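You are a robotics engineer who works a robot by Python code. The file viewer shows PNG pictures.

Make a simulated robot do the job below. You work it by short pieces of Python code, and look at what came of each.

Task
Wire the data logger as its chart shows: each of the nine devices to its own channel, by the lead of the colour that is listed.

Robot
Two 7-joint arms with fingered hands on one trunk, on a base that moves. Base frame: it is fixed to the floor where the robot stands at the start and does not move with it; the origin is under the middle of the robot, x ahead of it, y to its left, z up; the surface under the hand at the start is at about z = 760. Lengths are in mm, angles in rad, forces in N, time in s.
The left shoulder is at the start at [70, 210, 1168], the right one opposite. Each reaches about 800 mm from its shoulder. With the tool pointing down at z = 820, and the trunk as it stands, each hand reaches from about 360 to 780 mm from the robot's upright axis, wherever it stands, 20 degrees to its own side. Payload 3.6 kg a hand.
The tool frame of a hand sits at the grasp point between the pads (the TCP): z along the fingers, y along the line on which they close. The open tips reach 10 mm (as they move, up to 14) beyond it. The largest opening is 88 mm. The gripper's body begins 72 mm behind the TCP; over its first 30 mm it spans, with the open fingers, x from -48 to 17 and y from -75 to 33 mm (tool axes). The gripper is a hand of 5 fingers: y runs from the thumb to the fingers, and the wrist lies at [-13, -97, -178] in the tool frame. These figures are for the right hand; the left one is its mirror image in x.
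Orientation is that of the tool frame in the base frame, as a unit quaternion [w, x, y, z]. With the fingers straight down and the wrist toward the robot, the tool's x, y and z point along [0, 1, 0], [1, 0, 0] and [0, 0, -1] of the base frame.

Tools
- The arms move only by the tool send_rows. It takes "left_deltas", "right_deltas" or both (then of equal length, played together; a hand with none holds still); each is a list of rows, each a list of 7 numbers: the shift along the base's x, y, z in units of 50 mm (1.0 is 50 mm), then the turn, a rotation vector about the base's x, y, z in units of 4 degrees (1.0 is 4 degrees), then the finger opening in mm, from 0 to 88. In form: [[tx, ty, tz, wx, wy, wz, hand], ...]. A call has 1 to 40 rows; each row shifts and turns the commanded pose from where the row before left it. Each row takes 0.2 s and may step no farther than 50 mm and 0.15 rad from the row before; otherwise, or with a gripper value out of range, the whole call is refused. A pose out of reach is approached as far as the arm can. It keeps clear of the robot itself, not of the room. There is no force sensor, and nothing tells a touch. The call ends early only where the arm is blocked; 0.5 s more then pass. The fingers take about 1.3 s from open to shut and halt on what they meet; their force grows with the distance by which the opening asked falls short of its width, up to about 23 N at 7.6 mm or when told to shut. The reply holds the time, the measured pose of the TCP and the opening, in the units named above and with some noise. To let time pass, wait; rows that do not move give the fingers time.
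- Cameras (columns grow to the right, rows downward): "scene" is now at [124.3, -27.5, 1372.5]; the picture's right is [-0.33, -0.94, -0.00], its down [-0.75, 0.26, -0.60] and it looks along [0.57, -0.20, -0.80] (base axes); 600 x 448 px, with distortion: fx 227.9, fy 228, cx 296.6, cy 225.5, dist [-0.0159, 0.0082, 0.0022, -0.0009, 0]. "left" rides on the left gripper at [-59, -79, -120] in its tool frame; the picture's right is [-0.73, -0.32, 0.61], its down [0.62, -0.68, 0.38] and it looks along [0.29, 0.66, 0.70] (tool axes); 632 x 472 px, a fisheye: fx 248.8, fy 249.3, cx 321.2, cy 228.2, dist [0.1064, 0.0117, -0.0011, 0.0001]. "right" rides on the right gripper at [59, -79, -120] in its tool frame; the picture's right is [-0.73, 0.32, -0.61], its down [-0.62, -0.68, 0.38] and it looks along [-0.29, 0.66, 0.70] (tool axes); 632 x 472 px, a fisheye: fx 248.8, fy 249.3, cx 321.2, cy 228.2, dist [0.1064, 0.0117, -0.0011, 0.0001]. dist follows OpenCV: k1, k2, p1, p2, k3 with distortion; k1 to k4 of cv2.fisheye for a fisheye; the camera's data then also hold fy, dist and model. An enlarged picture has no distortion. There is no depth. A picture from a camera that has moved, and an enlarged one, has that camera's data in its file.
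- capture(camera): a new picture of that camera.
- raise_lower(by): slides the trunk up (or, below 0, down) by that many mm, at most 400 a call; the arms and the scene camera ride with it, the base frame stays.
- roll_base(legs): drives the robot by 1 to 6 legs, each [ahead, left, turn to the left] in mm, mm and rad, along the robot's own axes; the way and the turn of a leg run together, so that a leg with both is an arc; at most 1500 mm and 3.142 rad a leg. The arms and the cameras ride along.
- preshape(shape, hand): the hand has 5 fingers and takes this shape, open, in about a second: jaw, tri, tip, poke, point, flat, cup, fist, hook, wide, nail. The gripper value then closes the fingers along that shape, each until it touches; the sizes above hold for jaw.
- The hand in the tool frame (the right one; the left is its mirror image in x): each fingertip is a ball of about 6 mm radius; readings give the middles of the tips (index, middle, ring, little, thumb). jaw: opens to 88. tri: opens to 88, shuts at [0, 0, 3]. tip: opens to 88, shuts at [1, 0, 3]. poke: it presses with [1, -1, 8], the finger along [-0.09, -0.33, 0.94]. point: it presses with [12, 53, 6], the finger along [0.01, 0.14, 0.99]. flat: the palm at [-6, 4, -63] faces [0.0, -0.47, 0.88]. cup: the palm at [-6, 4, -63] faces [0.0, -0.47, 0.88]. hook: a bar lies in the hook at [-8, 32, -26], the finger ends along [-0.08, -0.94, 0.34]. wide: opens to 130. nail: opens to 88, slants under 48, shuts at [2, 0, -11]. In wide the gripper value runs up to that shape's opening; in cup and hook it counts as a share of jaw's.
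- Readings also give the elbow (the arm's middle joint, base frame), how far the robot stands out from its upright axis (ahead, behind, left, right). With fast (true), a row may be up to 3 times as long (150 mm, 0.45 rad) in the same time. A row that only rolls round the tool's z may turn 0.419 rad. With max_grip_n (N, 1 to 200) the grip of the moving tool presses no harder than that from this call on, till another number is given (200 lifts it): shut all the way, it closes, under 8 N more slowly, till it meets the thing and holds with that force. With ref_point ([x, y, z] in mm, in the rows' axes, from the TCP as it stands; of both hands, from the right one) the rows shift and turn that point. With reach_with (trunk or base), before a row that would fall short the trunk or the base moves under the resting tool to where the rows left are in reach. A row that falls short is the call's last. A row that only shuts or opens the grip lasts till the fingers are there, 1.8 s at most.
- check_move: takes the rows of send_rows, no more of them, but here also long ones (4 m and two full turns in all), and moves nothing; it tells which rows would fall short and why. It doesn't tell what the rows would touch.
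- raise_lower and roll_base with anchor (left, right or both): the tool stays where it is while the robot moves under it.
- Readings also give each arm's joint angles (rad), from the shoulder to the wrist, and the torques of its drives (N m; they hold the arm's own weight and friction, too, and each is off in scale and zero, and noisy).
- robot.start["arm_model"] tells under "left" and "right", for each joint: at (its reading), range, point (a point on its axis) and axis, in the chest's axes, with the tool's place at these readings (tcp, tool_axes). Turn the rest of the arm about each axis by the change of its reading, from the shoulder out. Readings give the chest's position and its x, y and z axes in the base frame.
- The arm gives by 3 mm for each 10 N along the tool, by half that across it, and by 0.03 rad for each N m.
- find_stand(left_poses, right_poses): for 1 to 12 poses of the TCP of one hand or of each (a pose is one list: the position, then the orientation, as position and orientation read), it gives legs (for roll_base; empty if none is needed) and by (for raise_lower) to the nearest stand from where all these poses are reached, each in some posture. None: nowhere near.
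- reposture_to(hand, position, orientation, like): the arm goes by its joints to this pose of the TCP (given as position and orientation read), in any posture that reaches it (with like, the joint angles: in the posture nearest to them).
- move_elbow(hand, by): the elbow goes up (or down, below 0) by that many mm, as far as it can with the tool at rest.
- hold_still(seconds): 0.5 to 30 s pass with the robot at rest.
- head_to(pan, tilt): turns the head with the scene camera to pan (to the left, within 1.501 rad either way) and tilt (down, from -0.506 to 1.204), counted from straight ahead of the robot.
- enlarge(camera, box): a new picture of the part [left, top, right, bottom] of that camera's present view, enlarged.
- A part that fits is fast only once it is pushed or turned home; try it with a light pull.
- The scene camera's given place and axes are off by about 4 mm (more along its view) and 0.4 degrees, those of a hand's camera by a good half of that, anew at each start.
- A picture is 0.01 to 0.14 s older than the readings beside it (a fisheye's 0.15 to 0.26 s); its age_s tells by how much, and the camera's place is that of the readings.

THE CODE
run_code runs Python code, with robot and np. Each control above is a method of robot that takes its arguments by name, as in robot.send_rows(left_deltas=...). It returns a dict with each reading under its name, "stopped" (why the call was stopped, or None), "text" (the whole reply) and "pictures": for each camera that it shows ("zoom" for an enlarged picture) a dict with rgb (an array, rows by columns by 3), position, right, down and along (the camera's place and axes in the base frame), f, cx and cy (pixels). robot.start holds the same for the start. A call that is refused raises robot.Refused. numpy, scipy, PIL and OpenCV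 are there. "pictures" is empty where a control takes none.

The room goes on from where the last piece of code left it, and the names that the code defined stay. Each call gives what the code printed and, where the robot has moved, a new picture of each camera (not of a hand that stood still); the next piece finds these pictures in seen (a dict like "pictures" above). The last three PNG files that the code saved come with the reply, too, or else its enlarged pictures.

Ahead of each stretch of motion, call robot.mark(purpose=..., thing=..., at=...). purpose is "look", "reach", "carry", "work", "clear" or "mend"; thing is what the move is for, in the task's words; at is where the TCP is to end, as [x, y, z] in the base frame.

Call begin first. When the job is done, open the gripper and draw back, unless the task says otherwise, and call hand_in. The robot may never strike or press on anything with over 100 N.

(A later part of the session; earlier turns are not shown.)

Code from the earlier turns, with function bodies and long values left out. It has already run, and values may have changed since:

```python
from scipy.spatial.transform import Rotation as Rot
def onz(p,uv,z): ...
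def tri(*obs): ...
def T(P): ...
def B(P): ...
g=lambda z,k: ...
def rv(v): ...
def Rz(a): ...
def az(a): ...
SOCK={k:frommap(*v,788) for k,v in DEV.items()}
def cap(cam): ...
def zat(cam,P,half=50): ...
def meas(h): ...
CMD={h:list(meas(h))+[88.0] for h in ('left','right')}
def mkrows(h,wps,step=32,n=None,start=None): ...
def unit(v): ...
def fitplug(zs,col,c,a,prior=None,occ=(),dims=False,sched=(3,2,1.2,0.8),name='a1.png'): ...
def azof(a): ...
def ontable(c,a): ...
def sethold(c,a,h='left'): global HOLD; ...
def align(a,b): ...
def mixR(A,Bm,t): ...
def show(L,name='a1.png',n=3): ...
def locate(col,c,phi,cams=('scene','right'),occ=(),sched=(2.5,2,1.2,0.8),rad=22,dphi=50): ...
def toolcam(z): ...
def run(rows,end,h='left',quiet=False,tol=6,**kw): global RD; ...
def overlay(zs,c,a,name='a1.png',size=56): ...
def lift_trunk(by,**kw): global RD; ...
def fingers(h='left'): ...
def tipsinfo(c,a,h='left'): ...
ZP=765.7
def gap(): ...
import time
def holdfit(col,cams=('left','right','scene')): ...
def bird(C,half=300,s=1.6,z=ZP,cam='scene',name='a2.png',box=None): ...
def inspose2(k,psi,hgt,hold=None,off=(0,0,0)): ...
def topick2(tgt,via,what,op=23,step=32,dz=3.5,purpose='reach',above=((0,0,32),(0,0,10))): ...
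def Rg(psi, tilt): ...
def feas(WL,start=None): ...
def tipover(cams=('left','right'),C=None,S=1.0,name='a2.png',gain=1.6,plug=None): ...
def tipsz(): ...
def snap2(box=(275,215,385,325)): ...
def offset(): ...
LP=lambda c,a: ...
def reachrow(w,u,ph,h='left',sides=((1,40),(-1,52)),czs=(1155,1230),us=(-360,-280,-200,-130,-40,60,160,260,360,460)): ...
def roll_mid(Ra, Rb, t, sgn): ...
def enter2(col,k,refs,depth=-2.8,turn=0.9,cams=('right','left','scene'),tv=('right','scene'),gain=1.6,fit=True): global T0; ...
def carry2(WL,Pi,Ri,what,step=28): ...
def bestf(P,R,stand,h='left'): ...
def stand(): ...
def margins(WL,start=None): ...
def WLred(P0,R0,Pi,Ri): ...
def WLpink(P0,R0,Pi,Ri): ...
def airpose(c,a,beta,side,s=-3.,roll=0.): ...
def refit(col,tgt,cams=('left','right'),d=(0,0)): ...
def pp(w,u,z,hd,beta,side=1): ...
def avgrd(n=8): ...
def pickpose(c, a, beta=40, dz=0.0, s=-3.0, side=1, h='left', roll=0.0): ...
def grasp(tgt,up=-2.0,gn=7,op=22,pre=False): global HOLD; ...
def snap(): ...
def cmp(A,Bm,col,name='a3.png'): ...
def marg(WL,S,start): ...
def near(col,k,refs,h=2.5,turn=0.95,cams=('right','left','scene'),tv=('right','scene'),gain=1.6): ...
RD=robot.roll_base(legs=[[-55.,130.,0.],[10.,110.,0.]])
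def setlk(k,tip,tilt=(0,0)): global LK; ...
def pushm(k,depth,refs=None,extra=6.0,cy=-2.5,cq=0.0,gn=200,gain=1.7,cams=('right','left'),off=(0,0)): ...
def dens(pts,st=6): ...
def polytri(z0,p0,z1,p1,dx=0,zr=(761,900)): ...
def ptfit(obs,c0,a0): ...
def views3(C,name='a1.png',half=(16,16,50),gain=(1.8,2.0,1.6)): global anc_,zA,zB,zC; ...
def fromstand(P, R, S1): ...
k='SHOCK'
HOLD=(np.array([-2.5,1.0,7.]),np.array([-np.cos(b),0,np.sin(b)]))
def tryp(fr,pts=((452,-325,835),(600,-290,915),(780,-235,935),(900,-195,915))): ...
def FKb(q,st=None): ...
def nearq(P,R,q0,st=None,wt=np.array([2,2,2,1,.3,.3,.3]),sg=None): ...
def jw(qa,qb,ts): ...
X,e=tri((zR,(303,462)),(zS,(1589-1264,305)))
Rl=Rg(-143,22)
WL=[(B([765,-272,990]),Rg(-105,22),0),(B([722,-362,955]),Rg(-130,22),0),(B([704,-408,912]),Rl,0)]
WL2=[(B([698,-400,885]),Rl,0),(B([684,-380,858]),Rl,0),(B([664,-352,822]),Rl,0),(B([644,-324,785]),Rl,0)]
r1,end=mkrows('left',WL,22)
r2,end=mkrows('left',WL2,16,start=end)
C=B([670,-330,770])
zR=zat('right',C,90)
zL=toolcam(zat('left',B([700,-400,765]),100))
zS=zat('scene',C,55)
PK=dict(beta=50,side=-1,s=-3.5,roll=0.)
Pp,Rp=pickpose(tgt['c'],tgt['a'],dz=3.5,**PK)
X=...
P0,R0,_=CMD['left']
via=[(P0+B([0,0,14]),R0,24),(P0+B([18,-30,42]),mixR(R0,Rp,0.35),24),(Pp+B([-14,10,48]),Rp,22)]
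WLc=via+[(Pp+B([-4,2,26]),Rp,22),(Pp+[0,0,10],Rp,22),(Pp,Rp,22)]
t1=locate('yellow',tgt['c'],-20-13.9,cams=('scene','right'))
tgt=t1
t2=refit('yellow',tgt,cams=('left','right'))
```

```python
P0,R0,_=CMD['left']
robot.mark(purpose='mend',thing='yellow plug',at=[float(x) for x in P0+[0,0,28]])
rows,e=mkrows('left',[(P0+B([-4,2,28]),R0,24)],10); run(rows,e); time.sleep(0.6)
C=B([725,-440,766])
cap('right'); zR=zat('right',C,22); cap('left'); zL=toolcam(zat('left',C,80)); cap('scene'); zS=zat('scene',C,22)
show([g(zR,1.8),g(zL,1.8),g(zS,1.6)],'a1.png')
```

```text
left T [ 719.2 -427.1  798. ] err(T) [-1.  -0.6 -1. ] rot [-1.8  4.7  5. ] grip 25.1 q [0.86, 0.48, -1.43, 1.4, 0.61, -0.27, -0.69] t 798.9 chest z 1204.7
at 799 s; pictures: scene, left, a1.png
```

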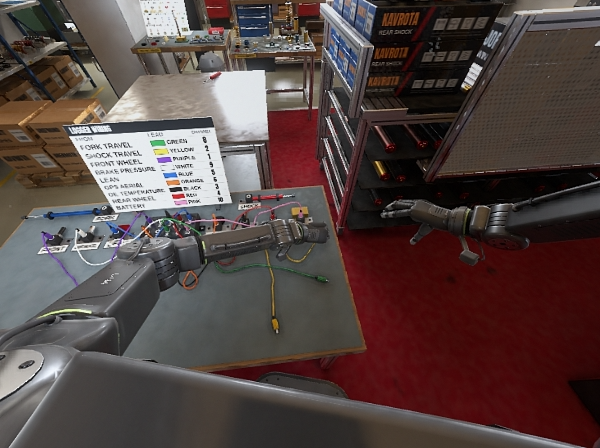

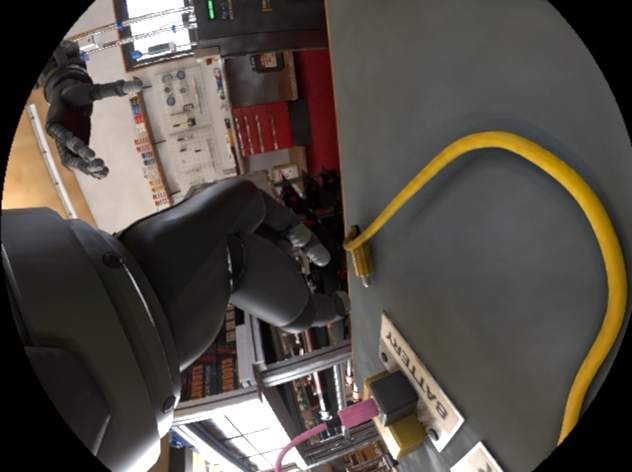

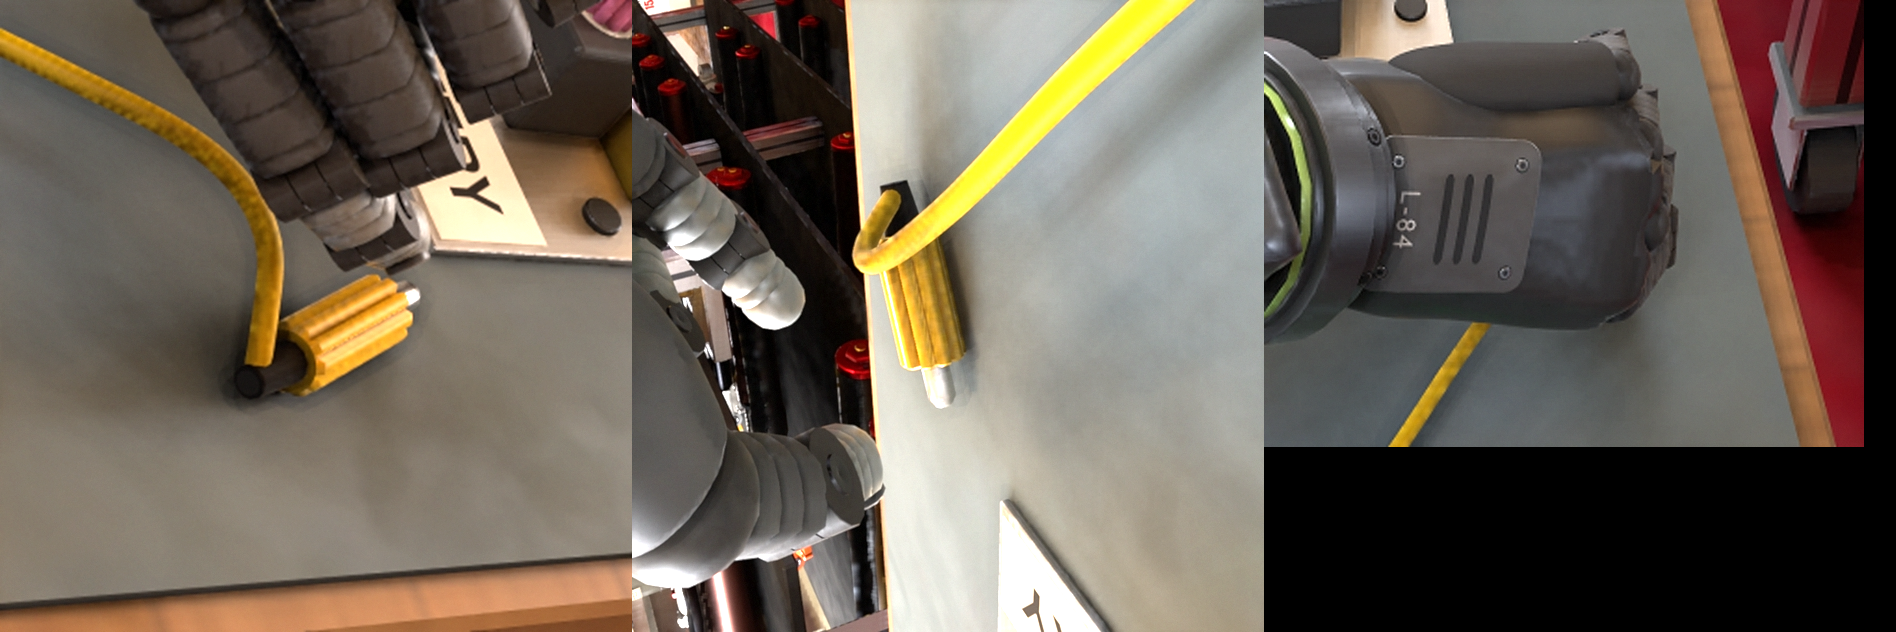

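```python
print(T(onz(zR,(412,295),765.7)),T(onz(zR,(249,381),765.7)),T(onz(zL,(941-632,395),765.7)),T(onz(zL,(894-632,186),765.7)))
X1,e1=tri((zR,(412,295)),(zL,(941-632,395))); X2,e2=tri((zR,(249,381)),(zL,(894-632,186))); print(T(X1),e1,T(X2),e2)
a0=unit(X1-X2); c0=X1-20.5*a0
o=fitplug([zR,zL],'yellow',np.r_[c0[:2],ZP],unit(a0*[1,1,0]+[0,0,0.025]),prior=ontable,occ=fingers(),sched=(2,1.5,1.2,0.8)); print(T(o['c']),azof(o['a'])+13.9,o['n'],o['inl'])
print(polytri(zR,[(258,360),(265,310),(270,260),(258,215),(225,165),(160,120),(80,82),(10,45)],zL,np.array([(892,198),(868,232),(862,258),(880,262),(920,228),(980,165),(1060,90),(1170,0)])-[632,0],zr=(761,830)))
```

```text
[ 746.1 -434.5  765.7] [ 705.9 -453.   765.7] [ 742.7 -436.   765.7] [ 703.9 -454.4  765.7]
[ 743.7 -436.   766.4] [1.1, 1.1] [ 704.2 -453.9  766.4] [0.8, 0.8]
[ 724.3 -444.6  765.4] 24.181920931987122 54 0.87
[[ 706.1 -451.3  769. ]
 [ 706.1 -445.4  774.5]
 [ 706.6 -438.8  779. ]
 [ 692.3 -415.1  783.5]
 [ 682.6 -406.5  781. ]
 [ 674.  -399.   779.5]]
at 799 s; pictures: a1.png
```

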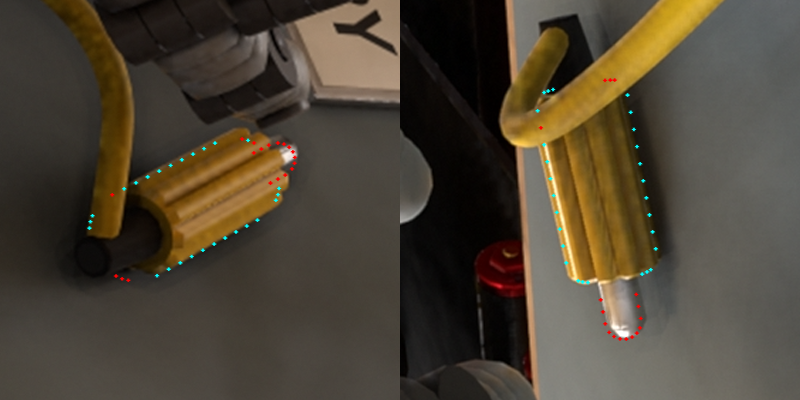

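```python
tgt=o; PK=dict(beta=48,side=-1,s=-2.0,roll=0.)
Pp,Rp=pickpose(tgt['c'],tgt['a'],dz=4.5,**PK); print(T(Pp),bestf(Pp,Rp,stand()))
P0,R0,_=CMD['left']; fw=az(azof(tgt['a']))
WL=[(P0+B([8,-6,10]),mixR(R0,Rp,0.5),28),(Pp+9*fw+[0,0,30],Rp,28),(Pp+7*fw+[0,0,12],Rp,28)]
print(margins(WL+[(Pp,Rp,28)]),feas(WL+[(Pp,Rp,28)])); assert feas(WL+[(Pp,Rp,28)])[0]
robot.mark(purpose='mend',thing='yellow plug',at=[float(x) for x in Pp])
rows,end=mkrows('left',WL,30); r2,end=mkrows('left',[(Pp,Rp,28)],4,start=end); run(rows+r2,end); time.sleep(0.5)
tipover(cams=('left','right'),plug=(tgt['c'],tgt['a']))
```

```text
[ 720.4 -445.8  772.1] (0.4926146045747695, array([ 0.7,  0.1, -1.2,  1.2, -0.3, -0.9,  0.2]))
[0.87, 0.86, 0.85, 0.83, 0.81, 0.79, 0.75, 0.68, 0.63, 0.58, 0.54, 0.49, 0.48, 0.49] (True, 'every row is in reach')
left T [ 721.2 -444.8  771.9] err(T) [ 0.8  1.  -0.2] rot [ 1.1 -2.3  0.8] grip 28.8 q [0.48, 0.0, -0.89, 1.22, -0.46, -0.85, -0.02] t 802.6 chest z 1203.9
at 803 s; pictures: scene, left, a2.png
```

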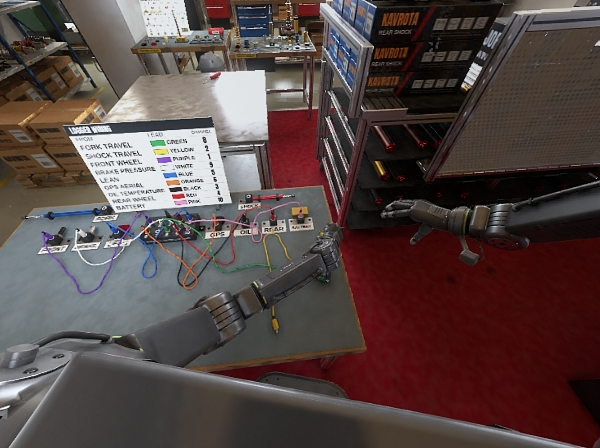

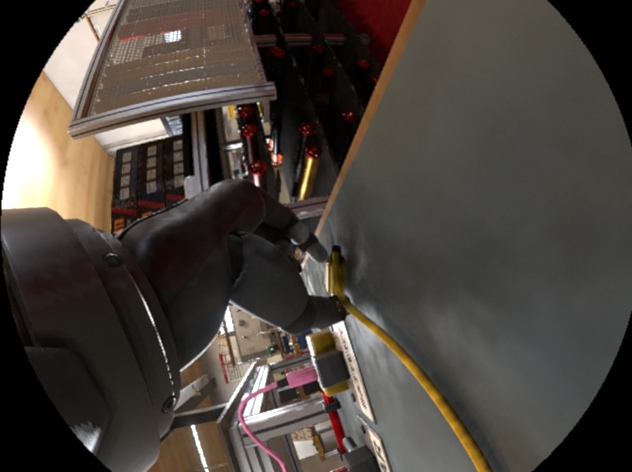

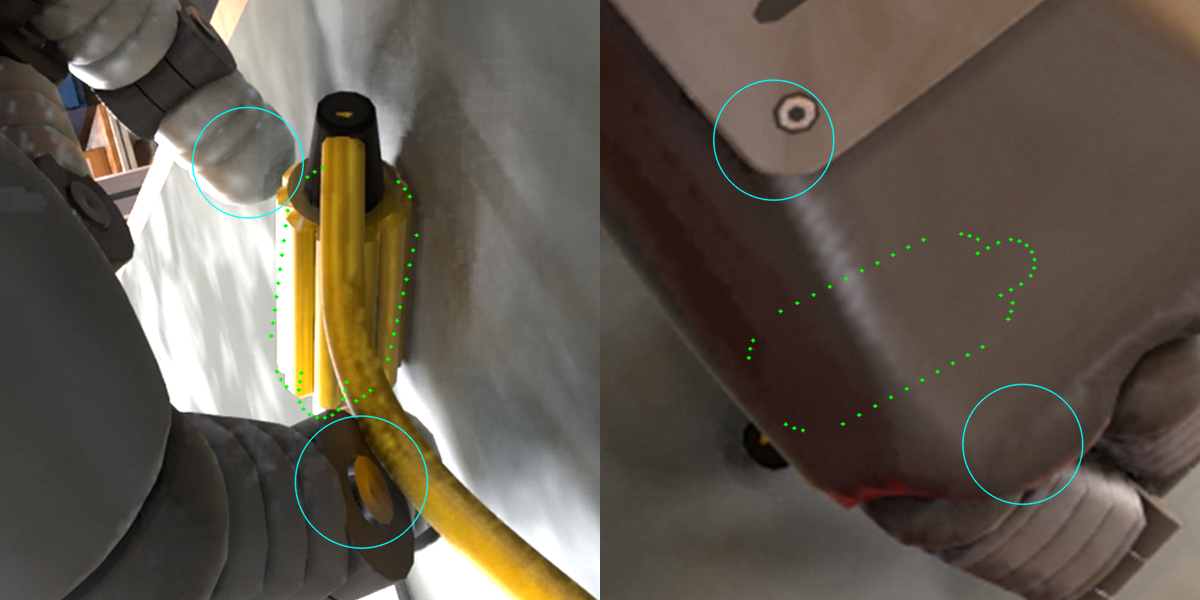

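```python
tipsinfo(tgt['c'],tgt['a'])
robot.mark(purpose='reach',thing='yellow plug',at=[float(x) for x in CMD['left'][0]-[0,0,6]])
grasp(tgt,up=-2.0,gn=7,op=24)
time.sleep(0.3); P,R=meas('left'); print(HOLD)
tipover(cams=('left','right'),plug=(P+R@HOLD[0],R@HOLD[1]))
```

```text
index along 0.1 across -18.2 up 3.6; thumb along -1.6 across 20.9 up 6.3
down TCPz 767.3 cmd 765.6 idx 765.1 thb 766.3  [-0.2, 13.9, 3.1] [0.6, -12.9, 2.1] [-2.6  0.7 -5.4]
firm TCPz 767.7 cmd 765.6 idx 765.9 thb 767.9  [0.4, 12.6, 3.3] [0.9, -8.6, 0.7] [-2.7  2.3 -6. ] 21.2
(array([1.3, 0. , 5.3]), array([0.7, 0. , 0.7]))
at 805 s; pictures: scene, left, a2.png
```

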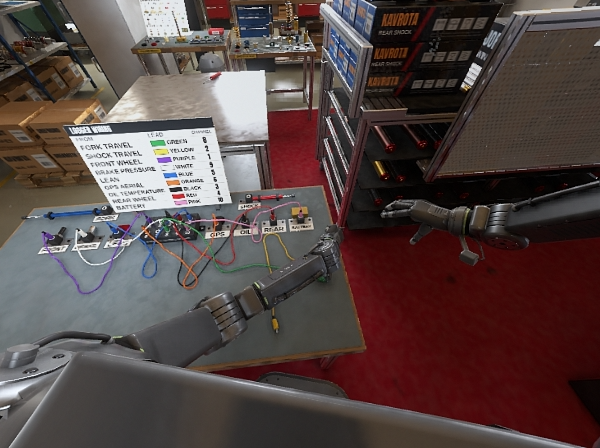

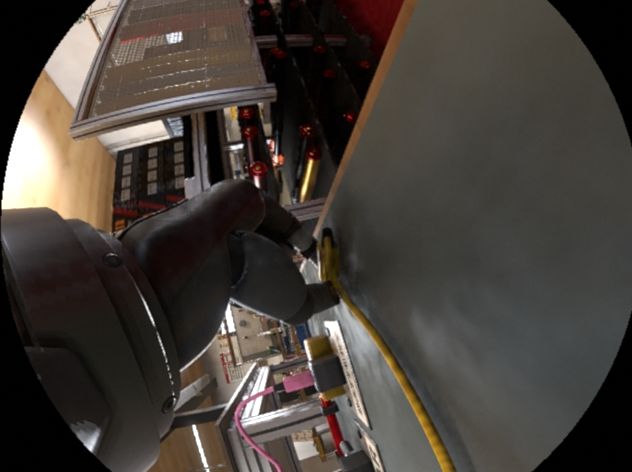

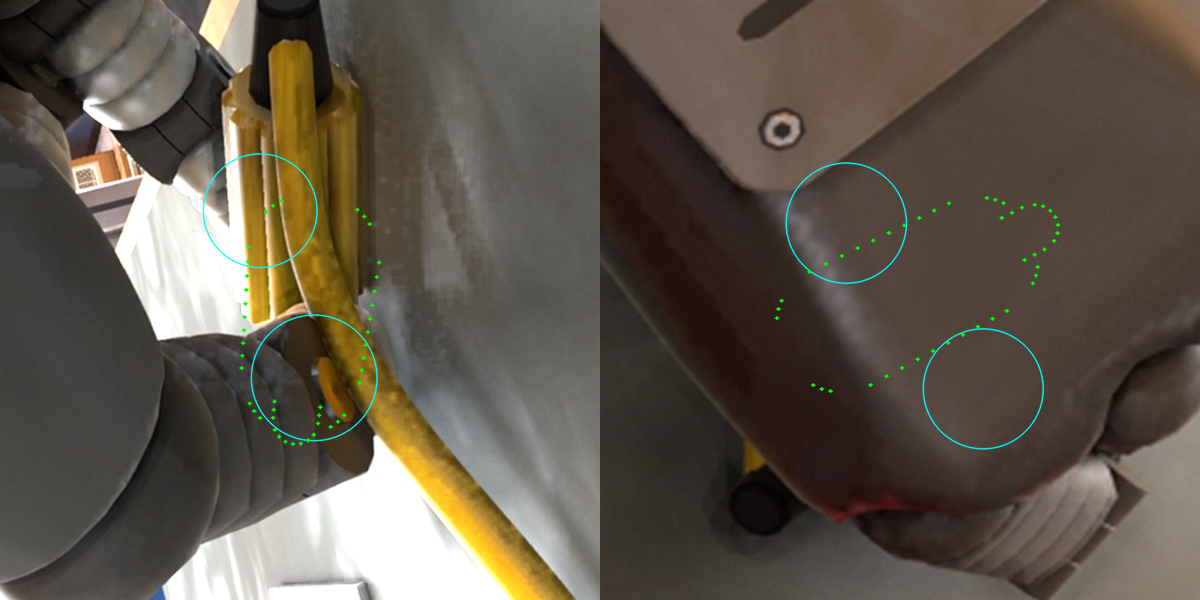

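```python
C=P+R@np.array([0,0,0.]); cap('left'); zL=toolcam(zat('left',C,75)); cap('right'); zR=zat('right',C,16); cap('scene'); zS=zat('scene',C,16)
show([g(zR,1.8),g(zL,1.6),g(zS,1.6)],'a1.png')
```

```text
at 805 s; pictures: a1.png
```

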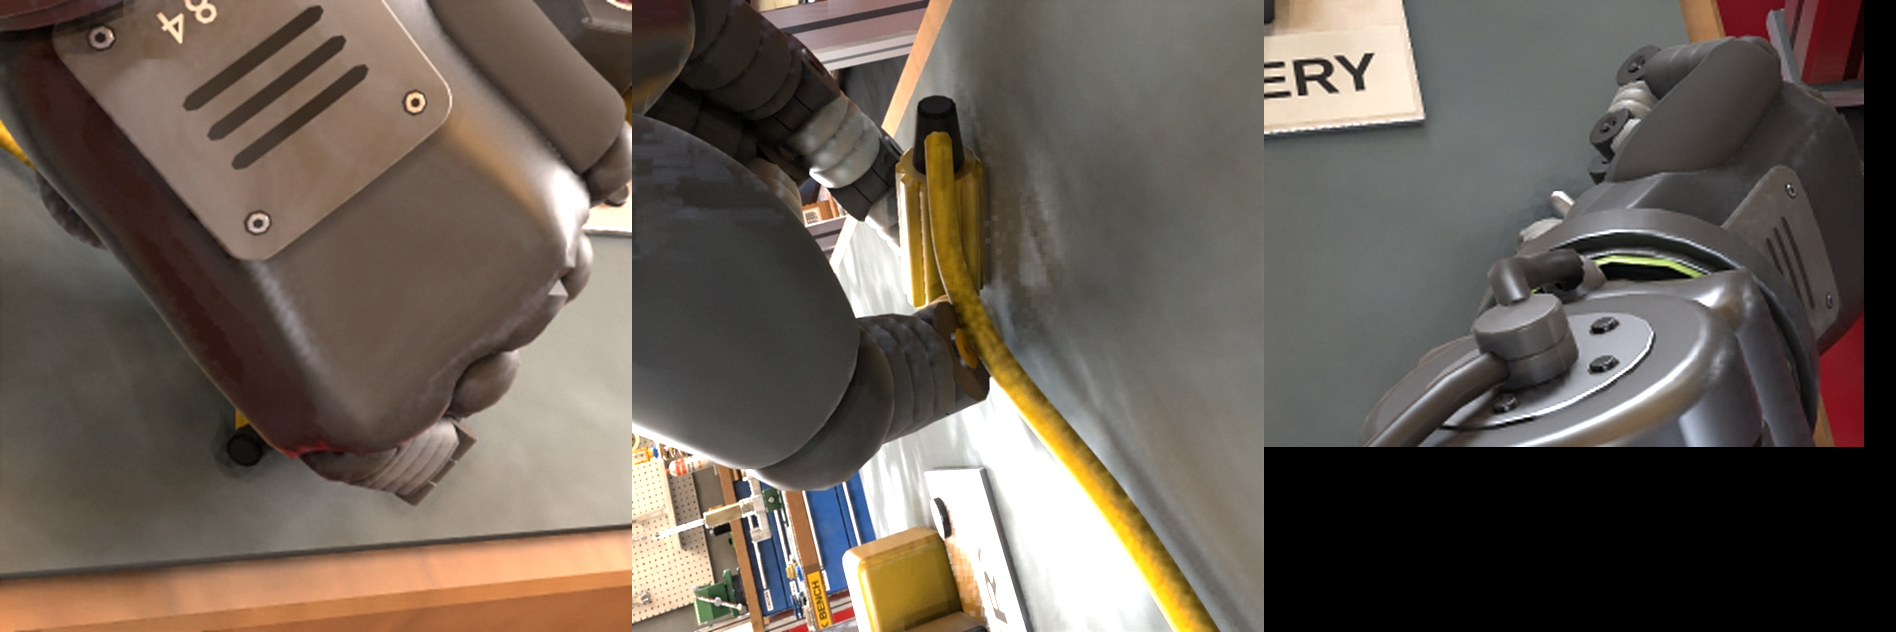

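```python
Xb,e=tri((zR,(244,448)),(zL,(936-632,106))); print('boot end',T(Xb),e, T(onz(zR,(244,448),765.7)),'ball',T(onz(zS,(1561-1264,198),765.7)))
c0=B([719,-448,765.7]); a0=az(32-13.9)
c_,a_=ptfit([(zR,-23,(244,448),1),(zL,-23,(304,106),1),(zL,-13,(308,166),1),(zL,13,(312,292),0.4),(zS,20.5,(297,198),0.4)],c0,a0)
print(T(c_),azof(a_)+13.9,a_); tipsinfo(c_,a_); sethold(c_,a_); offset()
```

```text
boot end [ 697.9 -469.9  765. ] [0.3, 0.3] [ 697.6 -470.1  765.7] ball [ 730.8 -445.8  765.7]
[-0.2  0.1  0.   0.5 -0.2 -0.4  0.  -0.4 -1.  -0.3]
[ 716.6 -456.   764.5] 36.39721697213384 [ 0.9  0.4 -0. ]
index along 8.1 across -7.8 up 1.4; thumb along 11.0 across 13.2 up 3.4
hold c [-7.   6.6 -3. ] a [ 64.1 -21.2  73.8] alpha -41.0
offset out 2.2  along 9.5  y 4.2 gap 21.2
at 805 s; pictures: none, as the robot has not moved
```

```python
P0,R0,_=CMD['left']; P,R=meas('left')
D=Rz(8-36.4); cN=B([776,-454,765.7]); Pn=cN-D@(c_-P); Pn[2]=P0[2]+2.0; Rn=D@R0
WL=[(P0+B([3,0,7]),R0,0),((P0+Pn)/2+[0,0,7],mixR(R0,Rn,0.5),0),(Pn+B([-3,0,5]),Rn,0),(Pn,Rn,0)]
print(T(Pn),margins(WL),feas(WL)); assert feas(WL)[0]
robot.mark(purpose='mend',thing='yellow plug, set for a firm grip',at=[float(x) for x in Pn])
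rows,e=mkrows('left',WL,22); run(rows,e); print(gap(),tipsz()); time.sleep(0.4)
P,R=meas('left'); C=P+R@HOLD[0]; cap('left'); zL=toolcam(zat('left',C,75)); cap('right'); zR=zat('right',C,16); cap('scene'); zS=zat('scene',C,16)
show([g(zR,1.8),g(zL,1.6),g(zS,1.6)],'a1.png')
```

```text
[ 783.3 -447.9  767.6] [0.5, 0.51, 0.54, 0.57, 0.58, 0.59, 0.6, 0.61, 0.62, 0.62, 0.63, 0.63, 0.63, 0.6] (True, 'every row is in reach')
left T [ 783.3 -448.3  769.2] err(T) [ 0.  -0.5  1.6] rot [ 2.3 -3.8 -0.6] grip 14.5 q [0.82, 0.21, -1.25, 0.98, 0.41, -0.3, -0.55] t 807.3 chest z 1204.2 
21.8 TCPz 769.2 cmd 767.6 idx 766.7 thb 768.1  [-0.3, 10.9, 3.3] [0.4, -10.9, 2.2]
at 807 s; pictures: scene, left, a1.png
```

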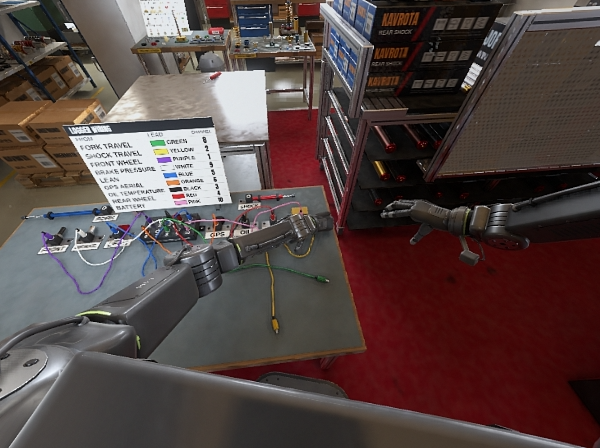

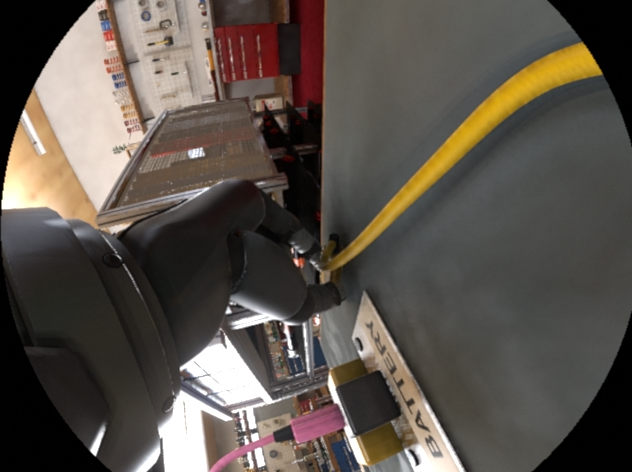

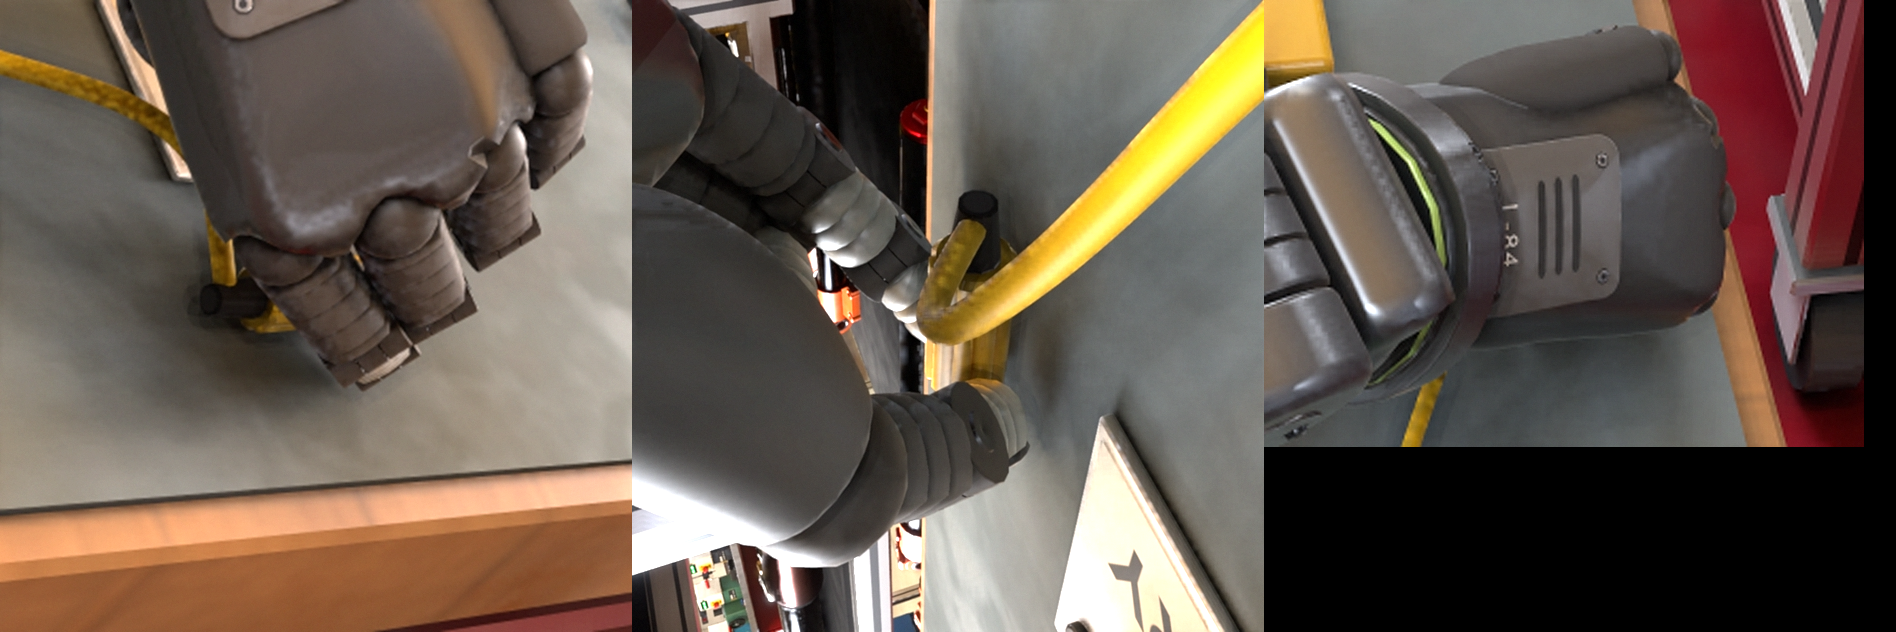

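```python
Xb,e=tri((zR,(211,298)),(zL,(977-632,205))); print('boot end',T(Xb),e)
c0=Xb+23*az(-2-13.9); a0=az(-2-13.9)
c_,a_=ptfit([(zR,-23,(211,298),1),(zL,-23,(345,205),1),(zL,-13,(341,262),1),(zR,-13,(258,305),0.5)],c0,a0)
print(T(c_),azof(a_)+13.9,a_); tipsinfo(c_,a_); sethold(c_,a_); offset()
cb=polytri(zR,[(223,280),(221,250),(215,215),(180,135),(130,105),(70,80),(10,62)],zL,np.array([(968,228),(948,270),(932,310),(940,332),(975,310),(1030,265),(1100,200),(1200,90),(1260,30)])-[632,0],zr=(761,830)); print(cb)
print([(P_.round(0).tolist()) for P_ in (R.T@(B(cb)-P).T).T])
overlay([zR,zL],c_,a_,size=80)
```

```text
boot end [ 751.6 -449.8  765.5] [0.3, 0.3]
[-0.   0.3 -0.1  0.5 -0.  -0.4 -0.3 -0.5]
[ 775.  -449.9  765.5] -0.20573617399645094 [ 1.  -0.2  0. ]
index along 9.8 across -9.4 up 1.2; thumb along 11.0 across 12.3 up 2.5
hold c [-8.2  2.2 -3.6] a [67.1 -7.1 73.8] alpha -42.3
offset out 1.7  along 10.4  y 2.1 gap 21.8
[[ 760.4 -443.   762. ]
 [ 758.1 -439.7  766.5]
 [ 751.6 -438.1  774.5]
 [ 736.5 -419.7  781. ]
 [ 724.2 -416.6  782.5]]
[[-21.0, -4.0, -13.0], [-19.0, -7.0, -17.0], [-18.0, -8.0, -28.0], [-24.0, -25.0, -44.0], [-31.0, -27.0, -54.0]]
at 807 s; pictures: a1.png
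```

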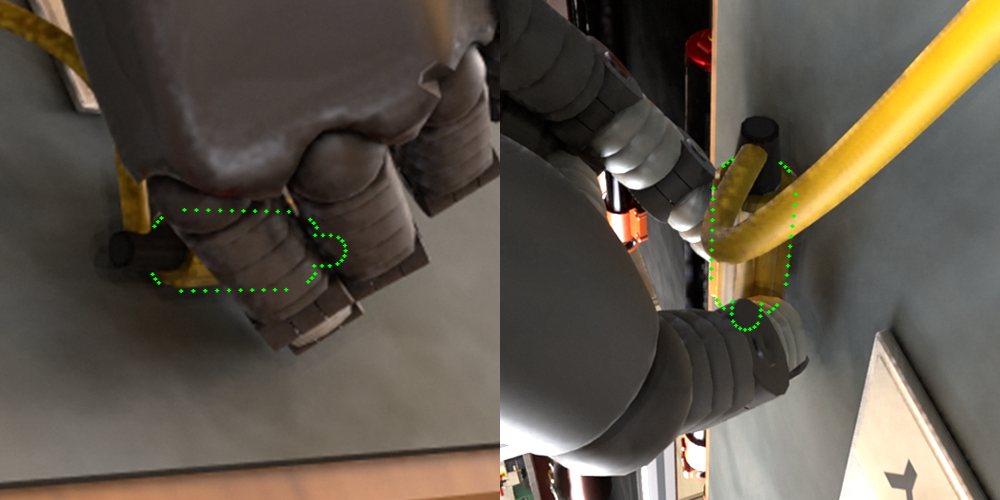

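```python
P0,R0,_=CMD['left']
robot.mark(purpose='mend',thing='yellow plug, gripped at its middle',at=[float(x) for x in P0+B([-10,0,-2])])
run([[0,0,0,0,0,0,19.5]],(P0,R0,19.5),quiet=True)
tgt=dict(c=np.r_[c_[:2],ZP],a=az(-1-13.9)); PK=dict(beta=45,side=-1,s=0.0,roll=0.)
Pn,Rn=pickpose(tgt['c'],tgt['a'],dz=-0.5,**PK); print(T(Pn),T(P0))
rows,e=mkrows('left',[(Pn,Rn,19.5)],5); run(rows,e); time.sleep(0.3)
P,R=meas('left'); C=tgt['c']; cap('left'); zL=toolcam(zat('left',C,75)); cap('right'); zR=zat('right',C,16)
overlay([zR,zL],tgt['c'],tgt['a'],size=80); tipsinfo(tgt['c'],tgt['a']); print(tipsz())
```

```text
[ 773.1 -449.4  767.2] [ 783.3 -447.9  767.6]
left T [ 773.4 -450.1  767.8] err(T) [ 0.3 -0.7  0.6] rot [-0.3 -3.7 -2.6] grip 19.5 q [0.79, 0.2, -1.2, 1.03, 0.36, -0.39, -0.49] t 810.6 chest z 1204.2 
index along 0.1 across -15.2 up 0.0; thumb along 1.2 across 14.7 up 1.4
TCPz 767.8 cmd 767.2 idx 765.7 thb 767.1  [-0.2, 15.0, 2.7] [1.5, -14.9, 2.5]
at 811 s; pictures: scene, left, a1.png
```

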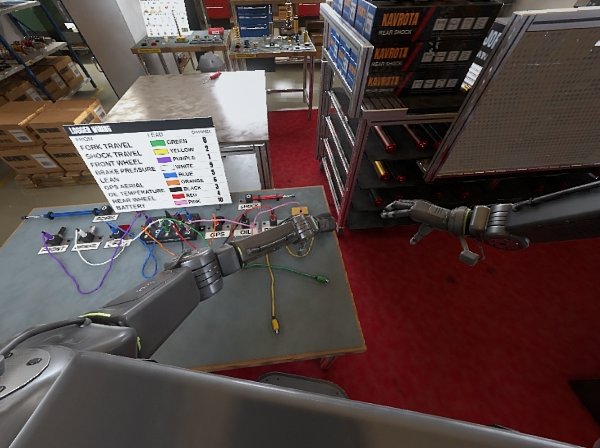

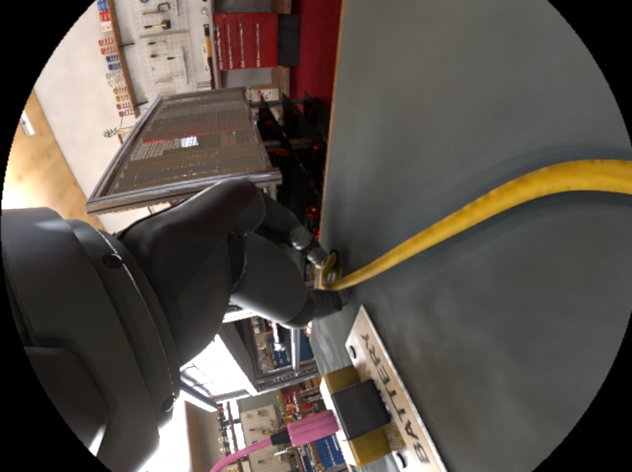

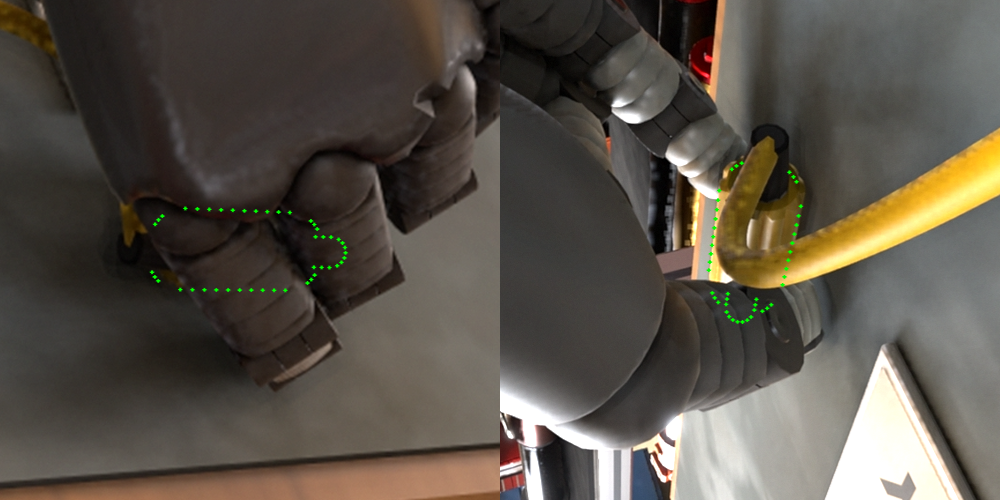

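```python
P0,R0,_=CMD['left']
run([[0,0,-1.6/50,0,0,0,19.5],[0,0,0,0,0,0,0.],[0,0,0,0,0,0,0.]],(P0-[0,0,1.6],R0,0.),quiet=True,max_grip_n=7,tol=9); print(gap(),tipsz()); time.sleep(0.3)
P,R=meas('left'); C=tgt['c']; cap('left'); zL=toolcam(zat('left',C,75)); cap('right'); zR=zat('right',C,16)
show([g(zR,2.2),g(zL,1.6)],'a1.png')
b=np.radians(45); HOLD=(np.array([0.6,1.0,4.6]),np.array([np.cos(b),0,np.sin(b)]))
for zc in (1204,1170,1140):
    print(zc,[(psi,round(bestf(*inspose2('SHOCK',psi,-9.6),stand()[:3]+(zc,))[0],2)) for psi in (60,70,75,80,90)])
print(RD['left_joint angles'])
```

```text
21.700000000000003 TCPz 768.8 cmd 765.6 idx 765.7 thb 766.6  [-0.4, 11.9, 4.1] [0.1, -9.8, 3.2]
1204 [(60, 0.45), (70, 0.3), (75, 0.16), (80, -9), (90, -9)]
1170 [(60, 0.56), (70, 0.47), (75, 0.42), (80, 0.29), (90, -9)]
1140 [(60, 0.44), (70, 0.41), (75, 0.38), (80, 0.33), (90, 0.08)]
[0.787, 0.194, -1.197, 1.025, 0.361, -0.387, -0.489]
at 812 s; pictures: scene, left, a1.png
```

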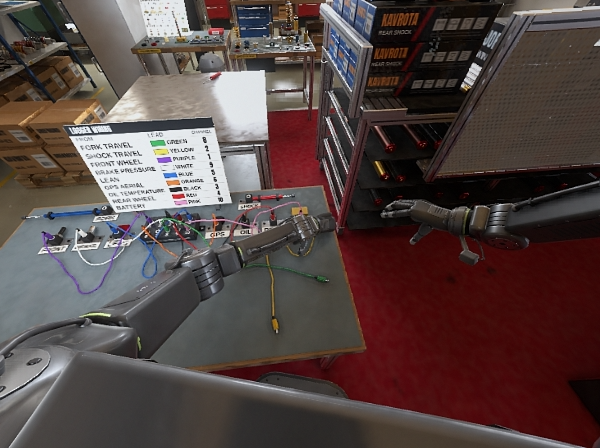

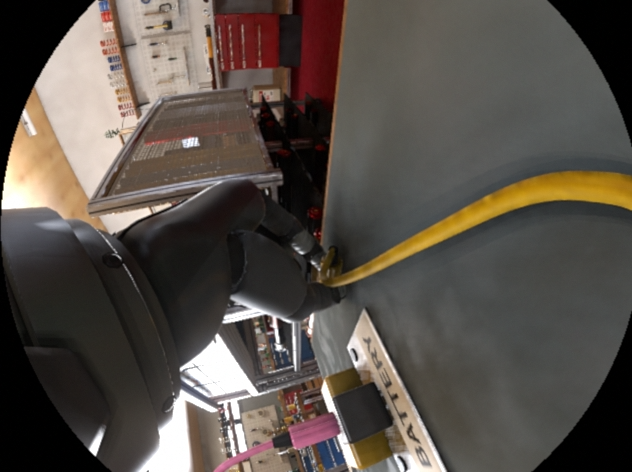

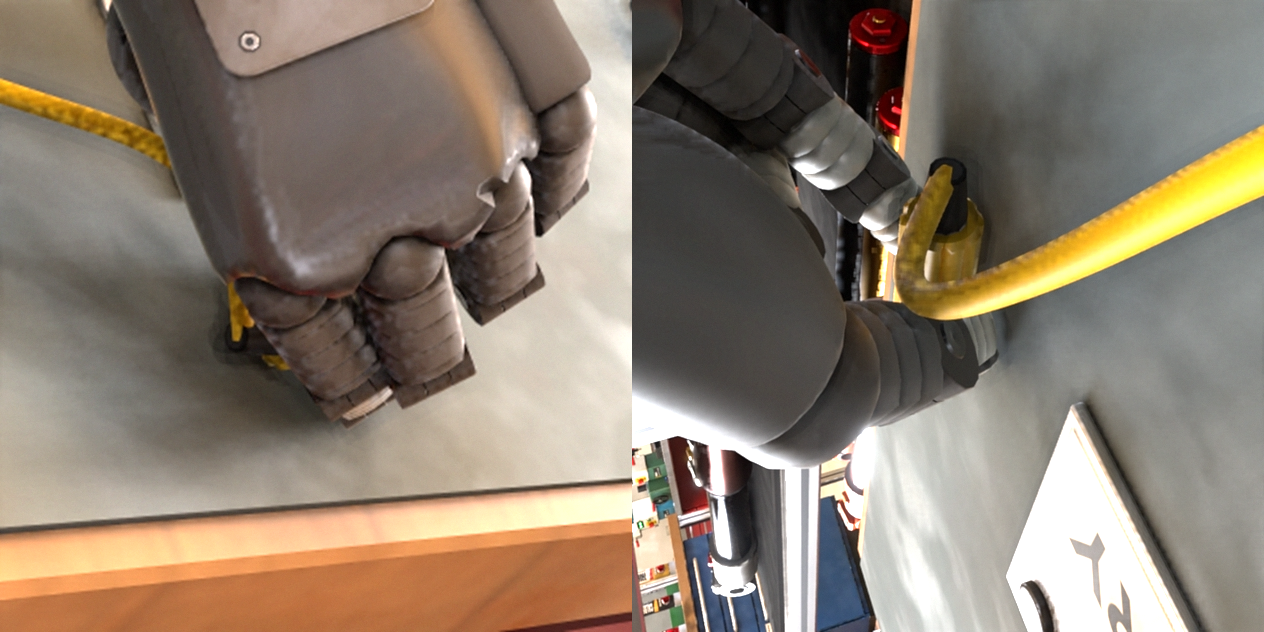

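```python
P0,R0,_=CMD['left']; Pi,Ri=inspose2('SHOCK',73,8)
def rollmix(R0,R1,t,sgn):
    Dz=align(R0[:,2],R1[:,2]); M=(Dz@R0).T@R1; th=np.arctan2(M[1,0],M[0,0])
    if th*sgn<0: th+=sgn*2*np.pi
    return rv(t*Rot.from_matrix(Dz).as_rotvec())@R0@rv(np.array([0,0,t*th]))
pts=[((770,-446,800),0.0),((768,-430,860),0.06),((778,-385,908),0.25),((805,-325,925),0.5),((850,-260,925),0.75),((900,-208,912),0.95)]
WL=[(B(p),rollmix(R0,Ri,t,-1),0) for p,t in pts]+[(Pi+B([-4,-3,72]),Ri,0)]
for w in WL: print(T(w[0]),'psi %.0f'%(azof(w[1][:,1])+13.9),'cam',T(w[0]+w[1]@np.array([-59,-79,-120.])),'wrist',T(w[0]+w[1]@np.array([13,-97,-178.])))
print(margins(WL),feas(WL))
r1,e=mkrows('left',WL,36); print(len(r1),robot.check_move(left_deltas=r1[:40])['text'][:700])
```

```text
[ 770. -446.  800.] psi -91 cam [ 644.8 -364.8  843.1] wrist [ 655.  -347.   935.1]
[ 768. -430.  860.] psi -84 cam [ 634.1 -358.8  893.6] wrist [ 641.9 -327.9  982.2]
[ 778. -385.  908.] psi -60 cam [ 626.  -357.5  924.4] wrist [ 617.9 -292.9  992.5]
[ 805. -325.  925.] psi -9 cam [ 656.9 -361.3  954.7] wrist [ 615.3 -281.8  983.2]
[ 850. -260.  925.] psi 42 cam [ 735.9 -333.8 1000.2] wrist [ 660.7 -277.2  996.5]
[ 900. -208.  912.] psi 67 cam [ 825.5 -277.2 1029.4] wrist [ 734.  -257.4 1018.2]
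[ 923.1 -188.7  893.8] psi 73 cam [ 858.8 -251.6 1020.3] wrist [ 765.6 -241.9 1010.4]
[0.61, 0.77, 0.8, 0.75, 0.73, 0.67, 0.62, 0.56, 0.5, 0.45, 0.4, 0.33, 0.32, 0.35] (True, 'every row is in reach')
28 every row is in reach
left fingertips at the last pose, as now bent (base frame): [[860.0, -395.0, 890.0], [819.0, -389.0, 917.0], [806.0, -384.0, 913.0], [797.0, -380.0, 910.0], [848.0, -413.0, 892.0]]
at 812 s; pictures: scene
```

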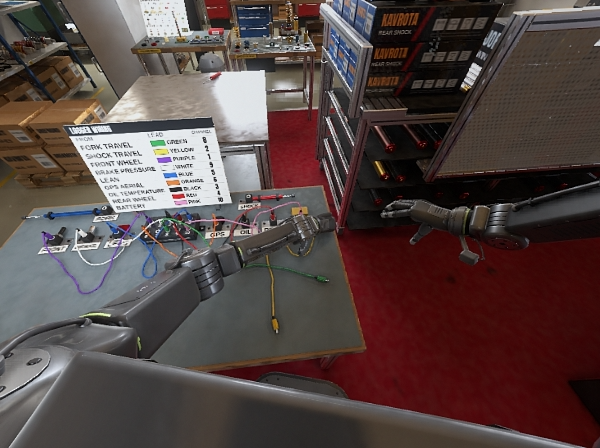

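```python
robot.mark(purpose='carry',thing='yellow plug to SHOCK',at=[float(x) for x in Pi])
r1,e=mkrows('left',WL,32); run(r1,e); print(gap(),tipsz()); time.sleep(0.4)
P,R=meas('left'); C=P+R@HOLD[0]
cap('left'); zL=toolcam(zat('left',C,75)); cap('right'); zR=zat('right',C,40); cap('scene'); zS=zat('scene',C,40)
show([g(zR,1.8),g(zL,1.6),g(zS,1.6)],'a1.png')
```

```text
left T [ 924.  -188.6  893.7] err(T) [ 0.8  0.1 -0.1] rot [2.1 4.2 3.1] grip 3.3 q [0.71, 0.08, -0.19, 1.04, -0.61, -1.15, 2.04] t 819.1 chest z 1204.4 
21.799999999999997 TCPz 893.7 cmd 893.8 idx 891.1 thb 891.6  [-0.6, 10.2, 4.2] [-0.2, -11.6, 3.1]
at 819 s; pictures: scene, left, a1.png
```

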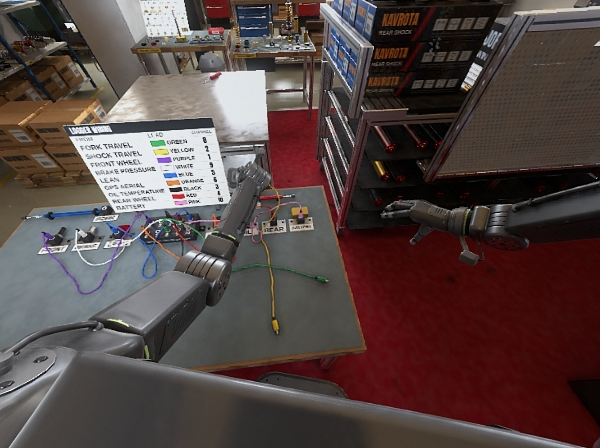

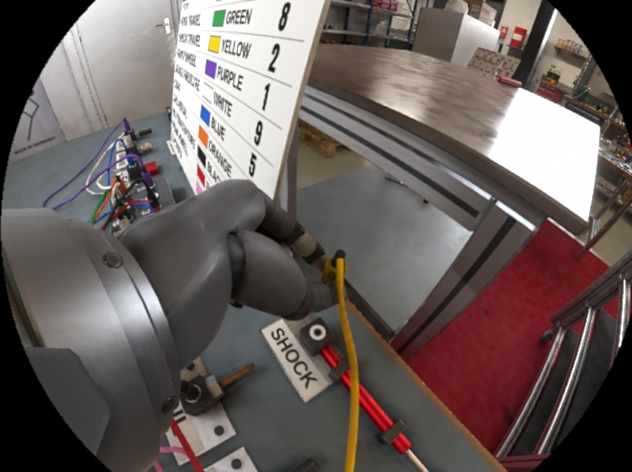

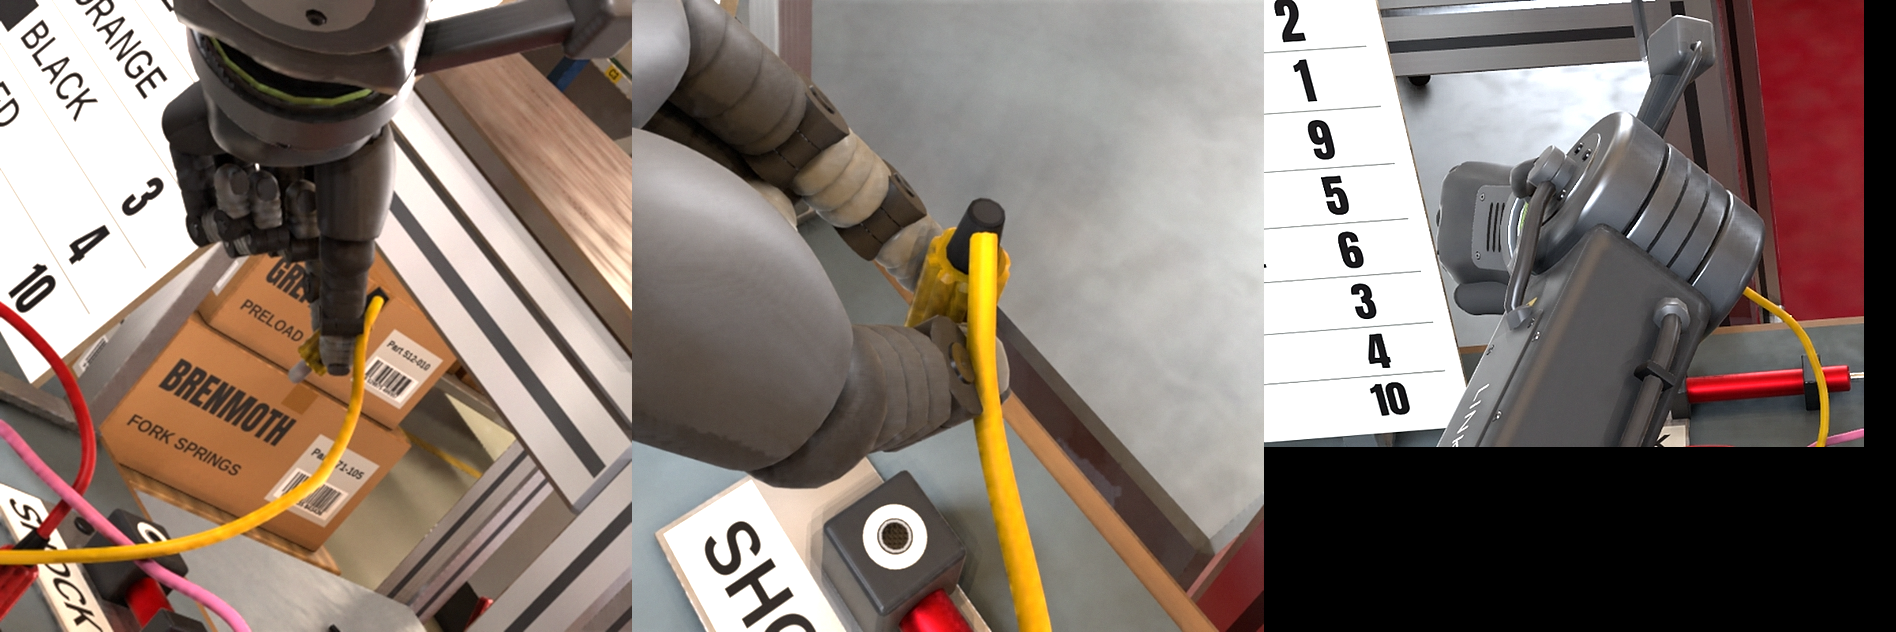

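```python
c_,a_=ptfit([(zR,20.5,(297,374),1),(zR,-23,(381,294),0.8),(zL,-23,(355,214),1),(zL,-13,(336,255),0.8)],P+R@HOLD[0],R@HOLD[1])
sethold(c_,a_); offset(); print(T(c_+23*a_-SOCK[k]),T(a_)*100)
robot.mark(purpose='carry',thing='yellow plug to SHOCK',at=[float(x) for x in Pi])
lift_trunk(-38); CMD['left'][2]=0.
Pi,Ri=inspose2('SHOCK',73,6)
WL=[(Pi+[0,0,14],Ri,0)]; print(T(Pi),margins(WL+[(Pi,Ri)]),feas(WL+[(Pi,Ri)]),feas([(Pi-[0,0,22],Ri)]))
print('alpha etc',T(Ri[:,2]))
```

```text
[-0.4  0.1 -0.2 -0.8  0.1  0.4  0.8 -0.3]
hold c [-2.8  2.7  6. ] a [71.5 11.7 69. ] alpha -46.0
offset out 3.2  along -0.3  y 3.5 gap 21.8
[ 0.8  0.4 81.5] [  1.2  11.8 -99.3]
left T [ 924.2 -188.5  855.9] err(T) [0. 0. 0.] rot [0. 0. 0.] grip 3.6 q [0.72, 0.09, -0.21, 1.03, -0.59, -1.15, 2.06] t 820.4 chest z 1169.6 
[ 923.4 -186.   818.6] [0.35, 0.36, 0.37, 0.37, 0.37, 0.38, 0.39, 0.4, 0.42, 0.43, 0.44, 0.44, 0.44, 0.43] (True, 'every row is in reach') (True, 'every row is in reach')
alpha etc [ 0.7 -0.3 -0.7]
at 820 s; pictures: scene, right, left
```

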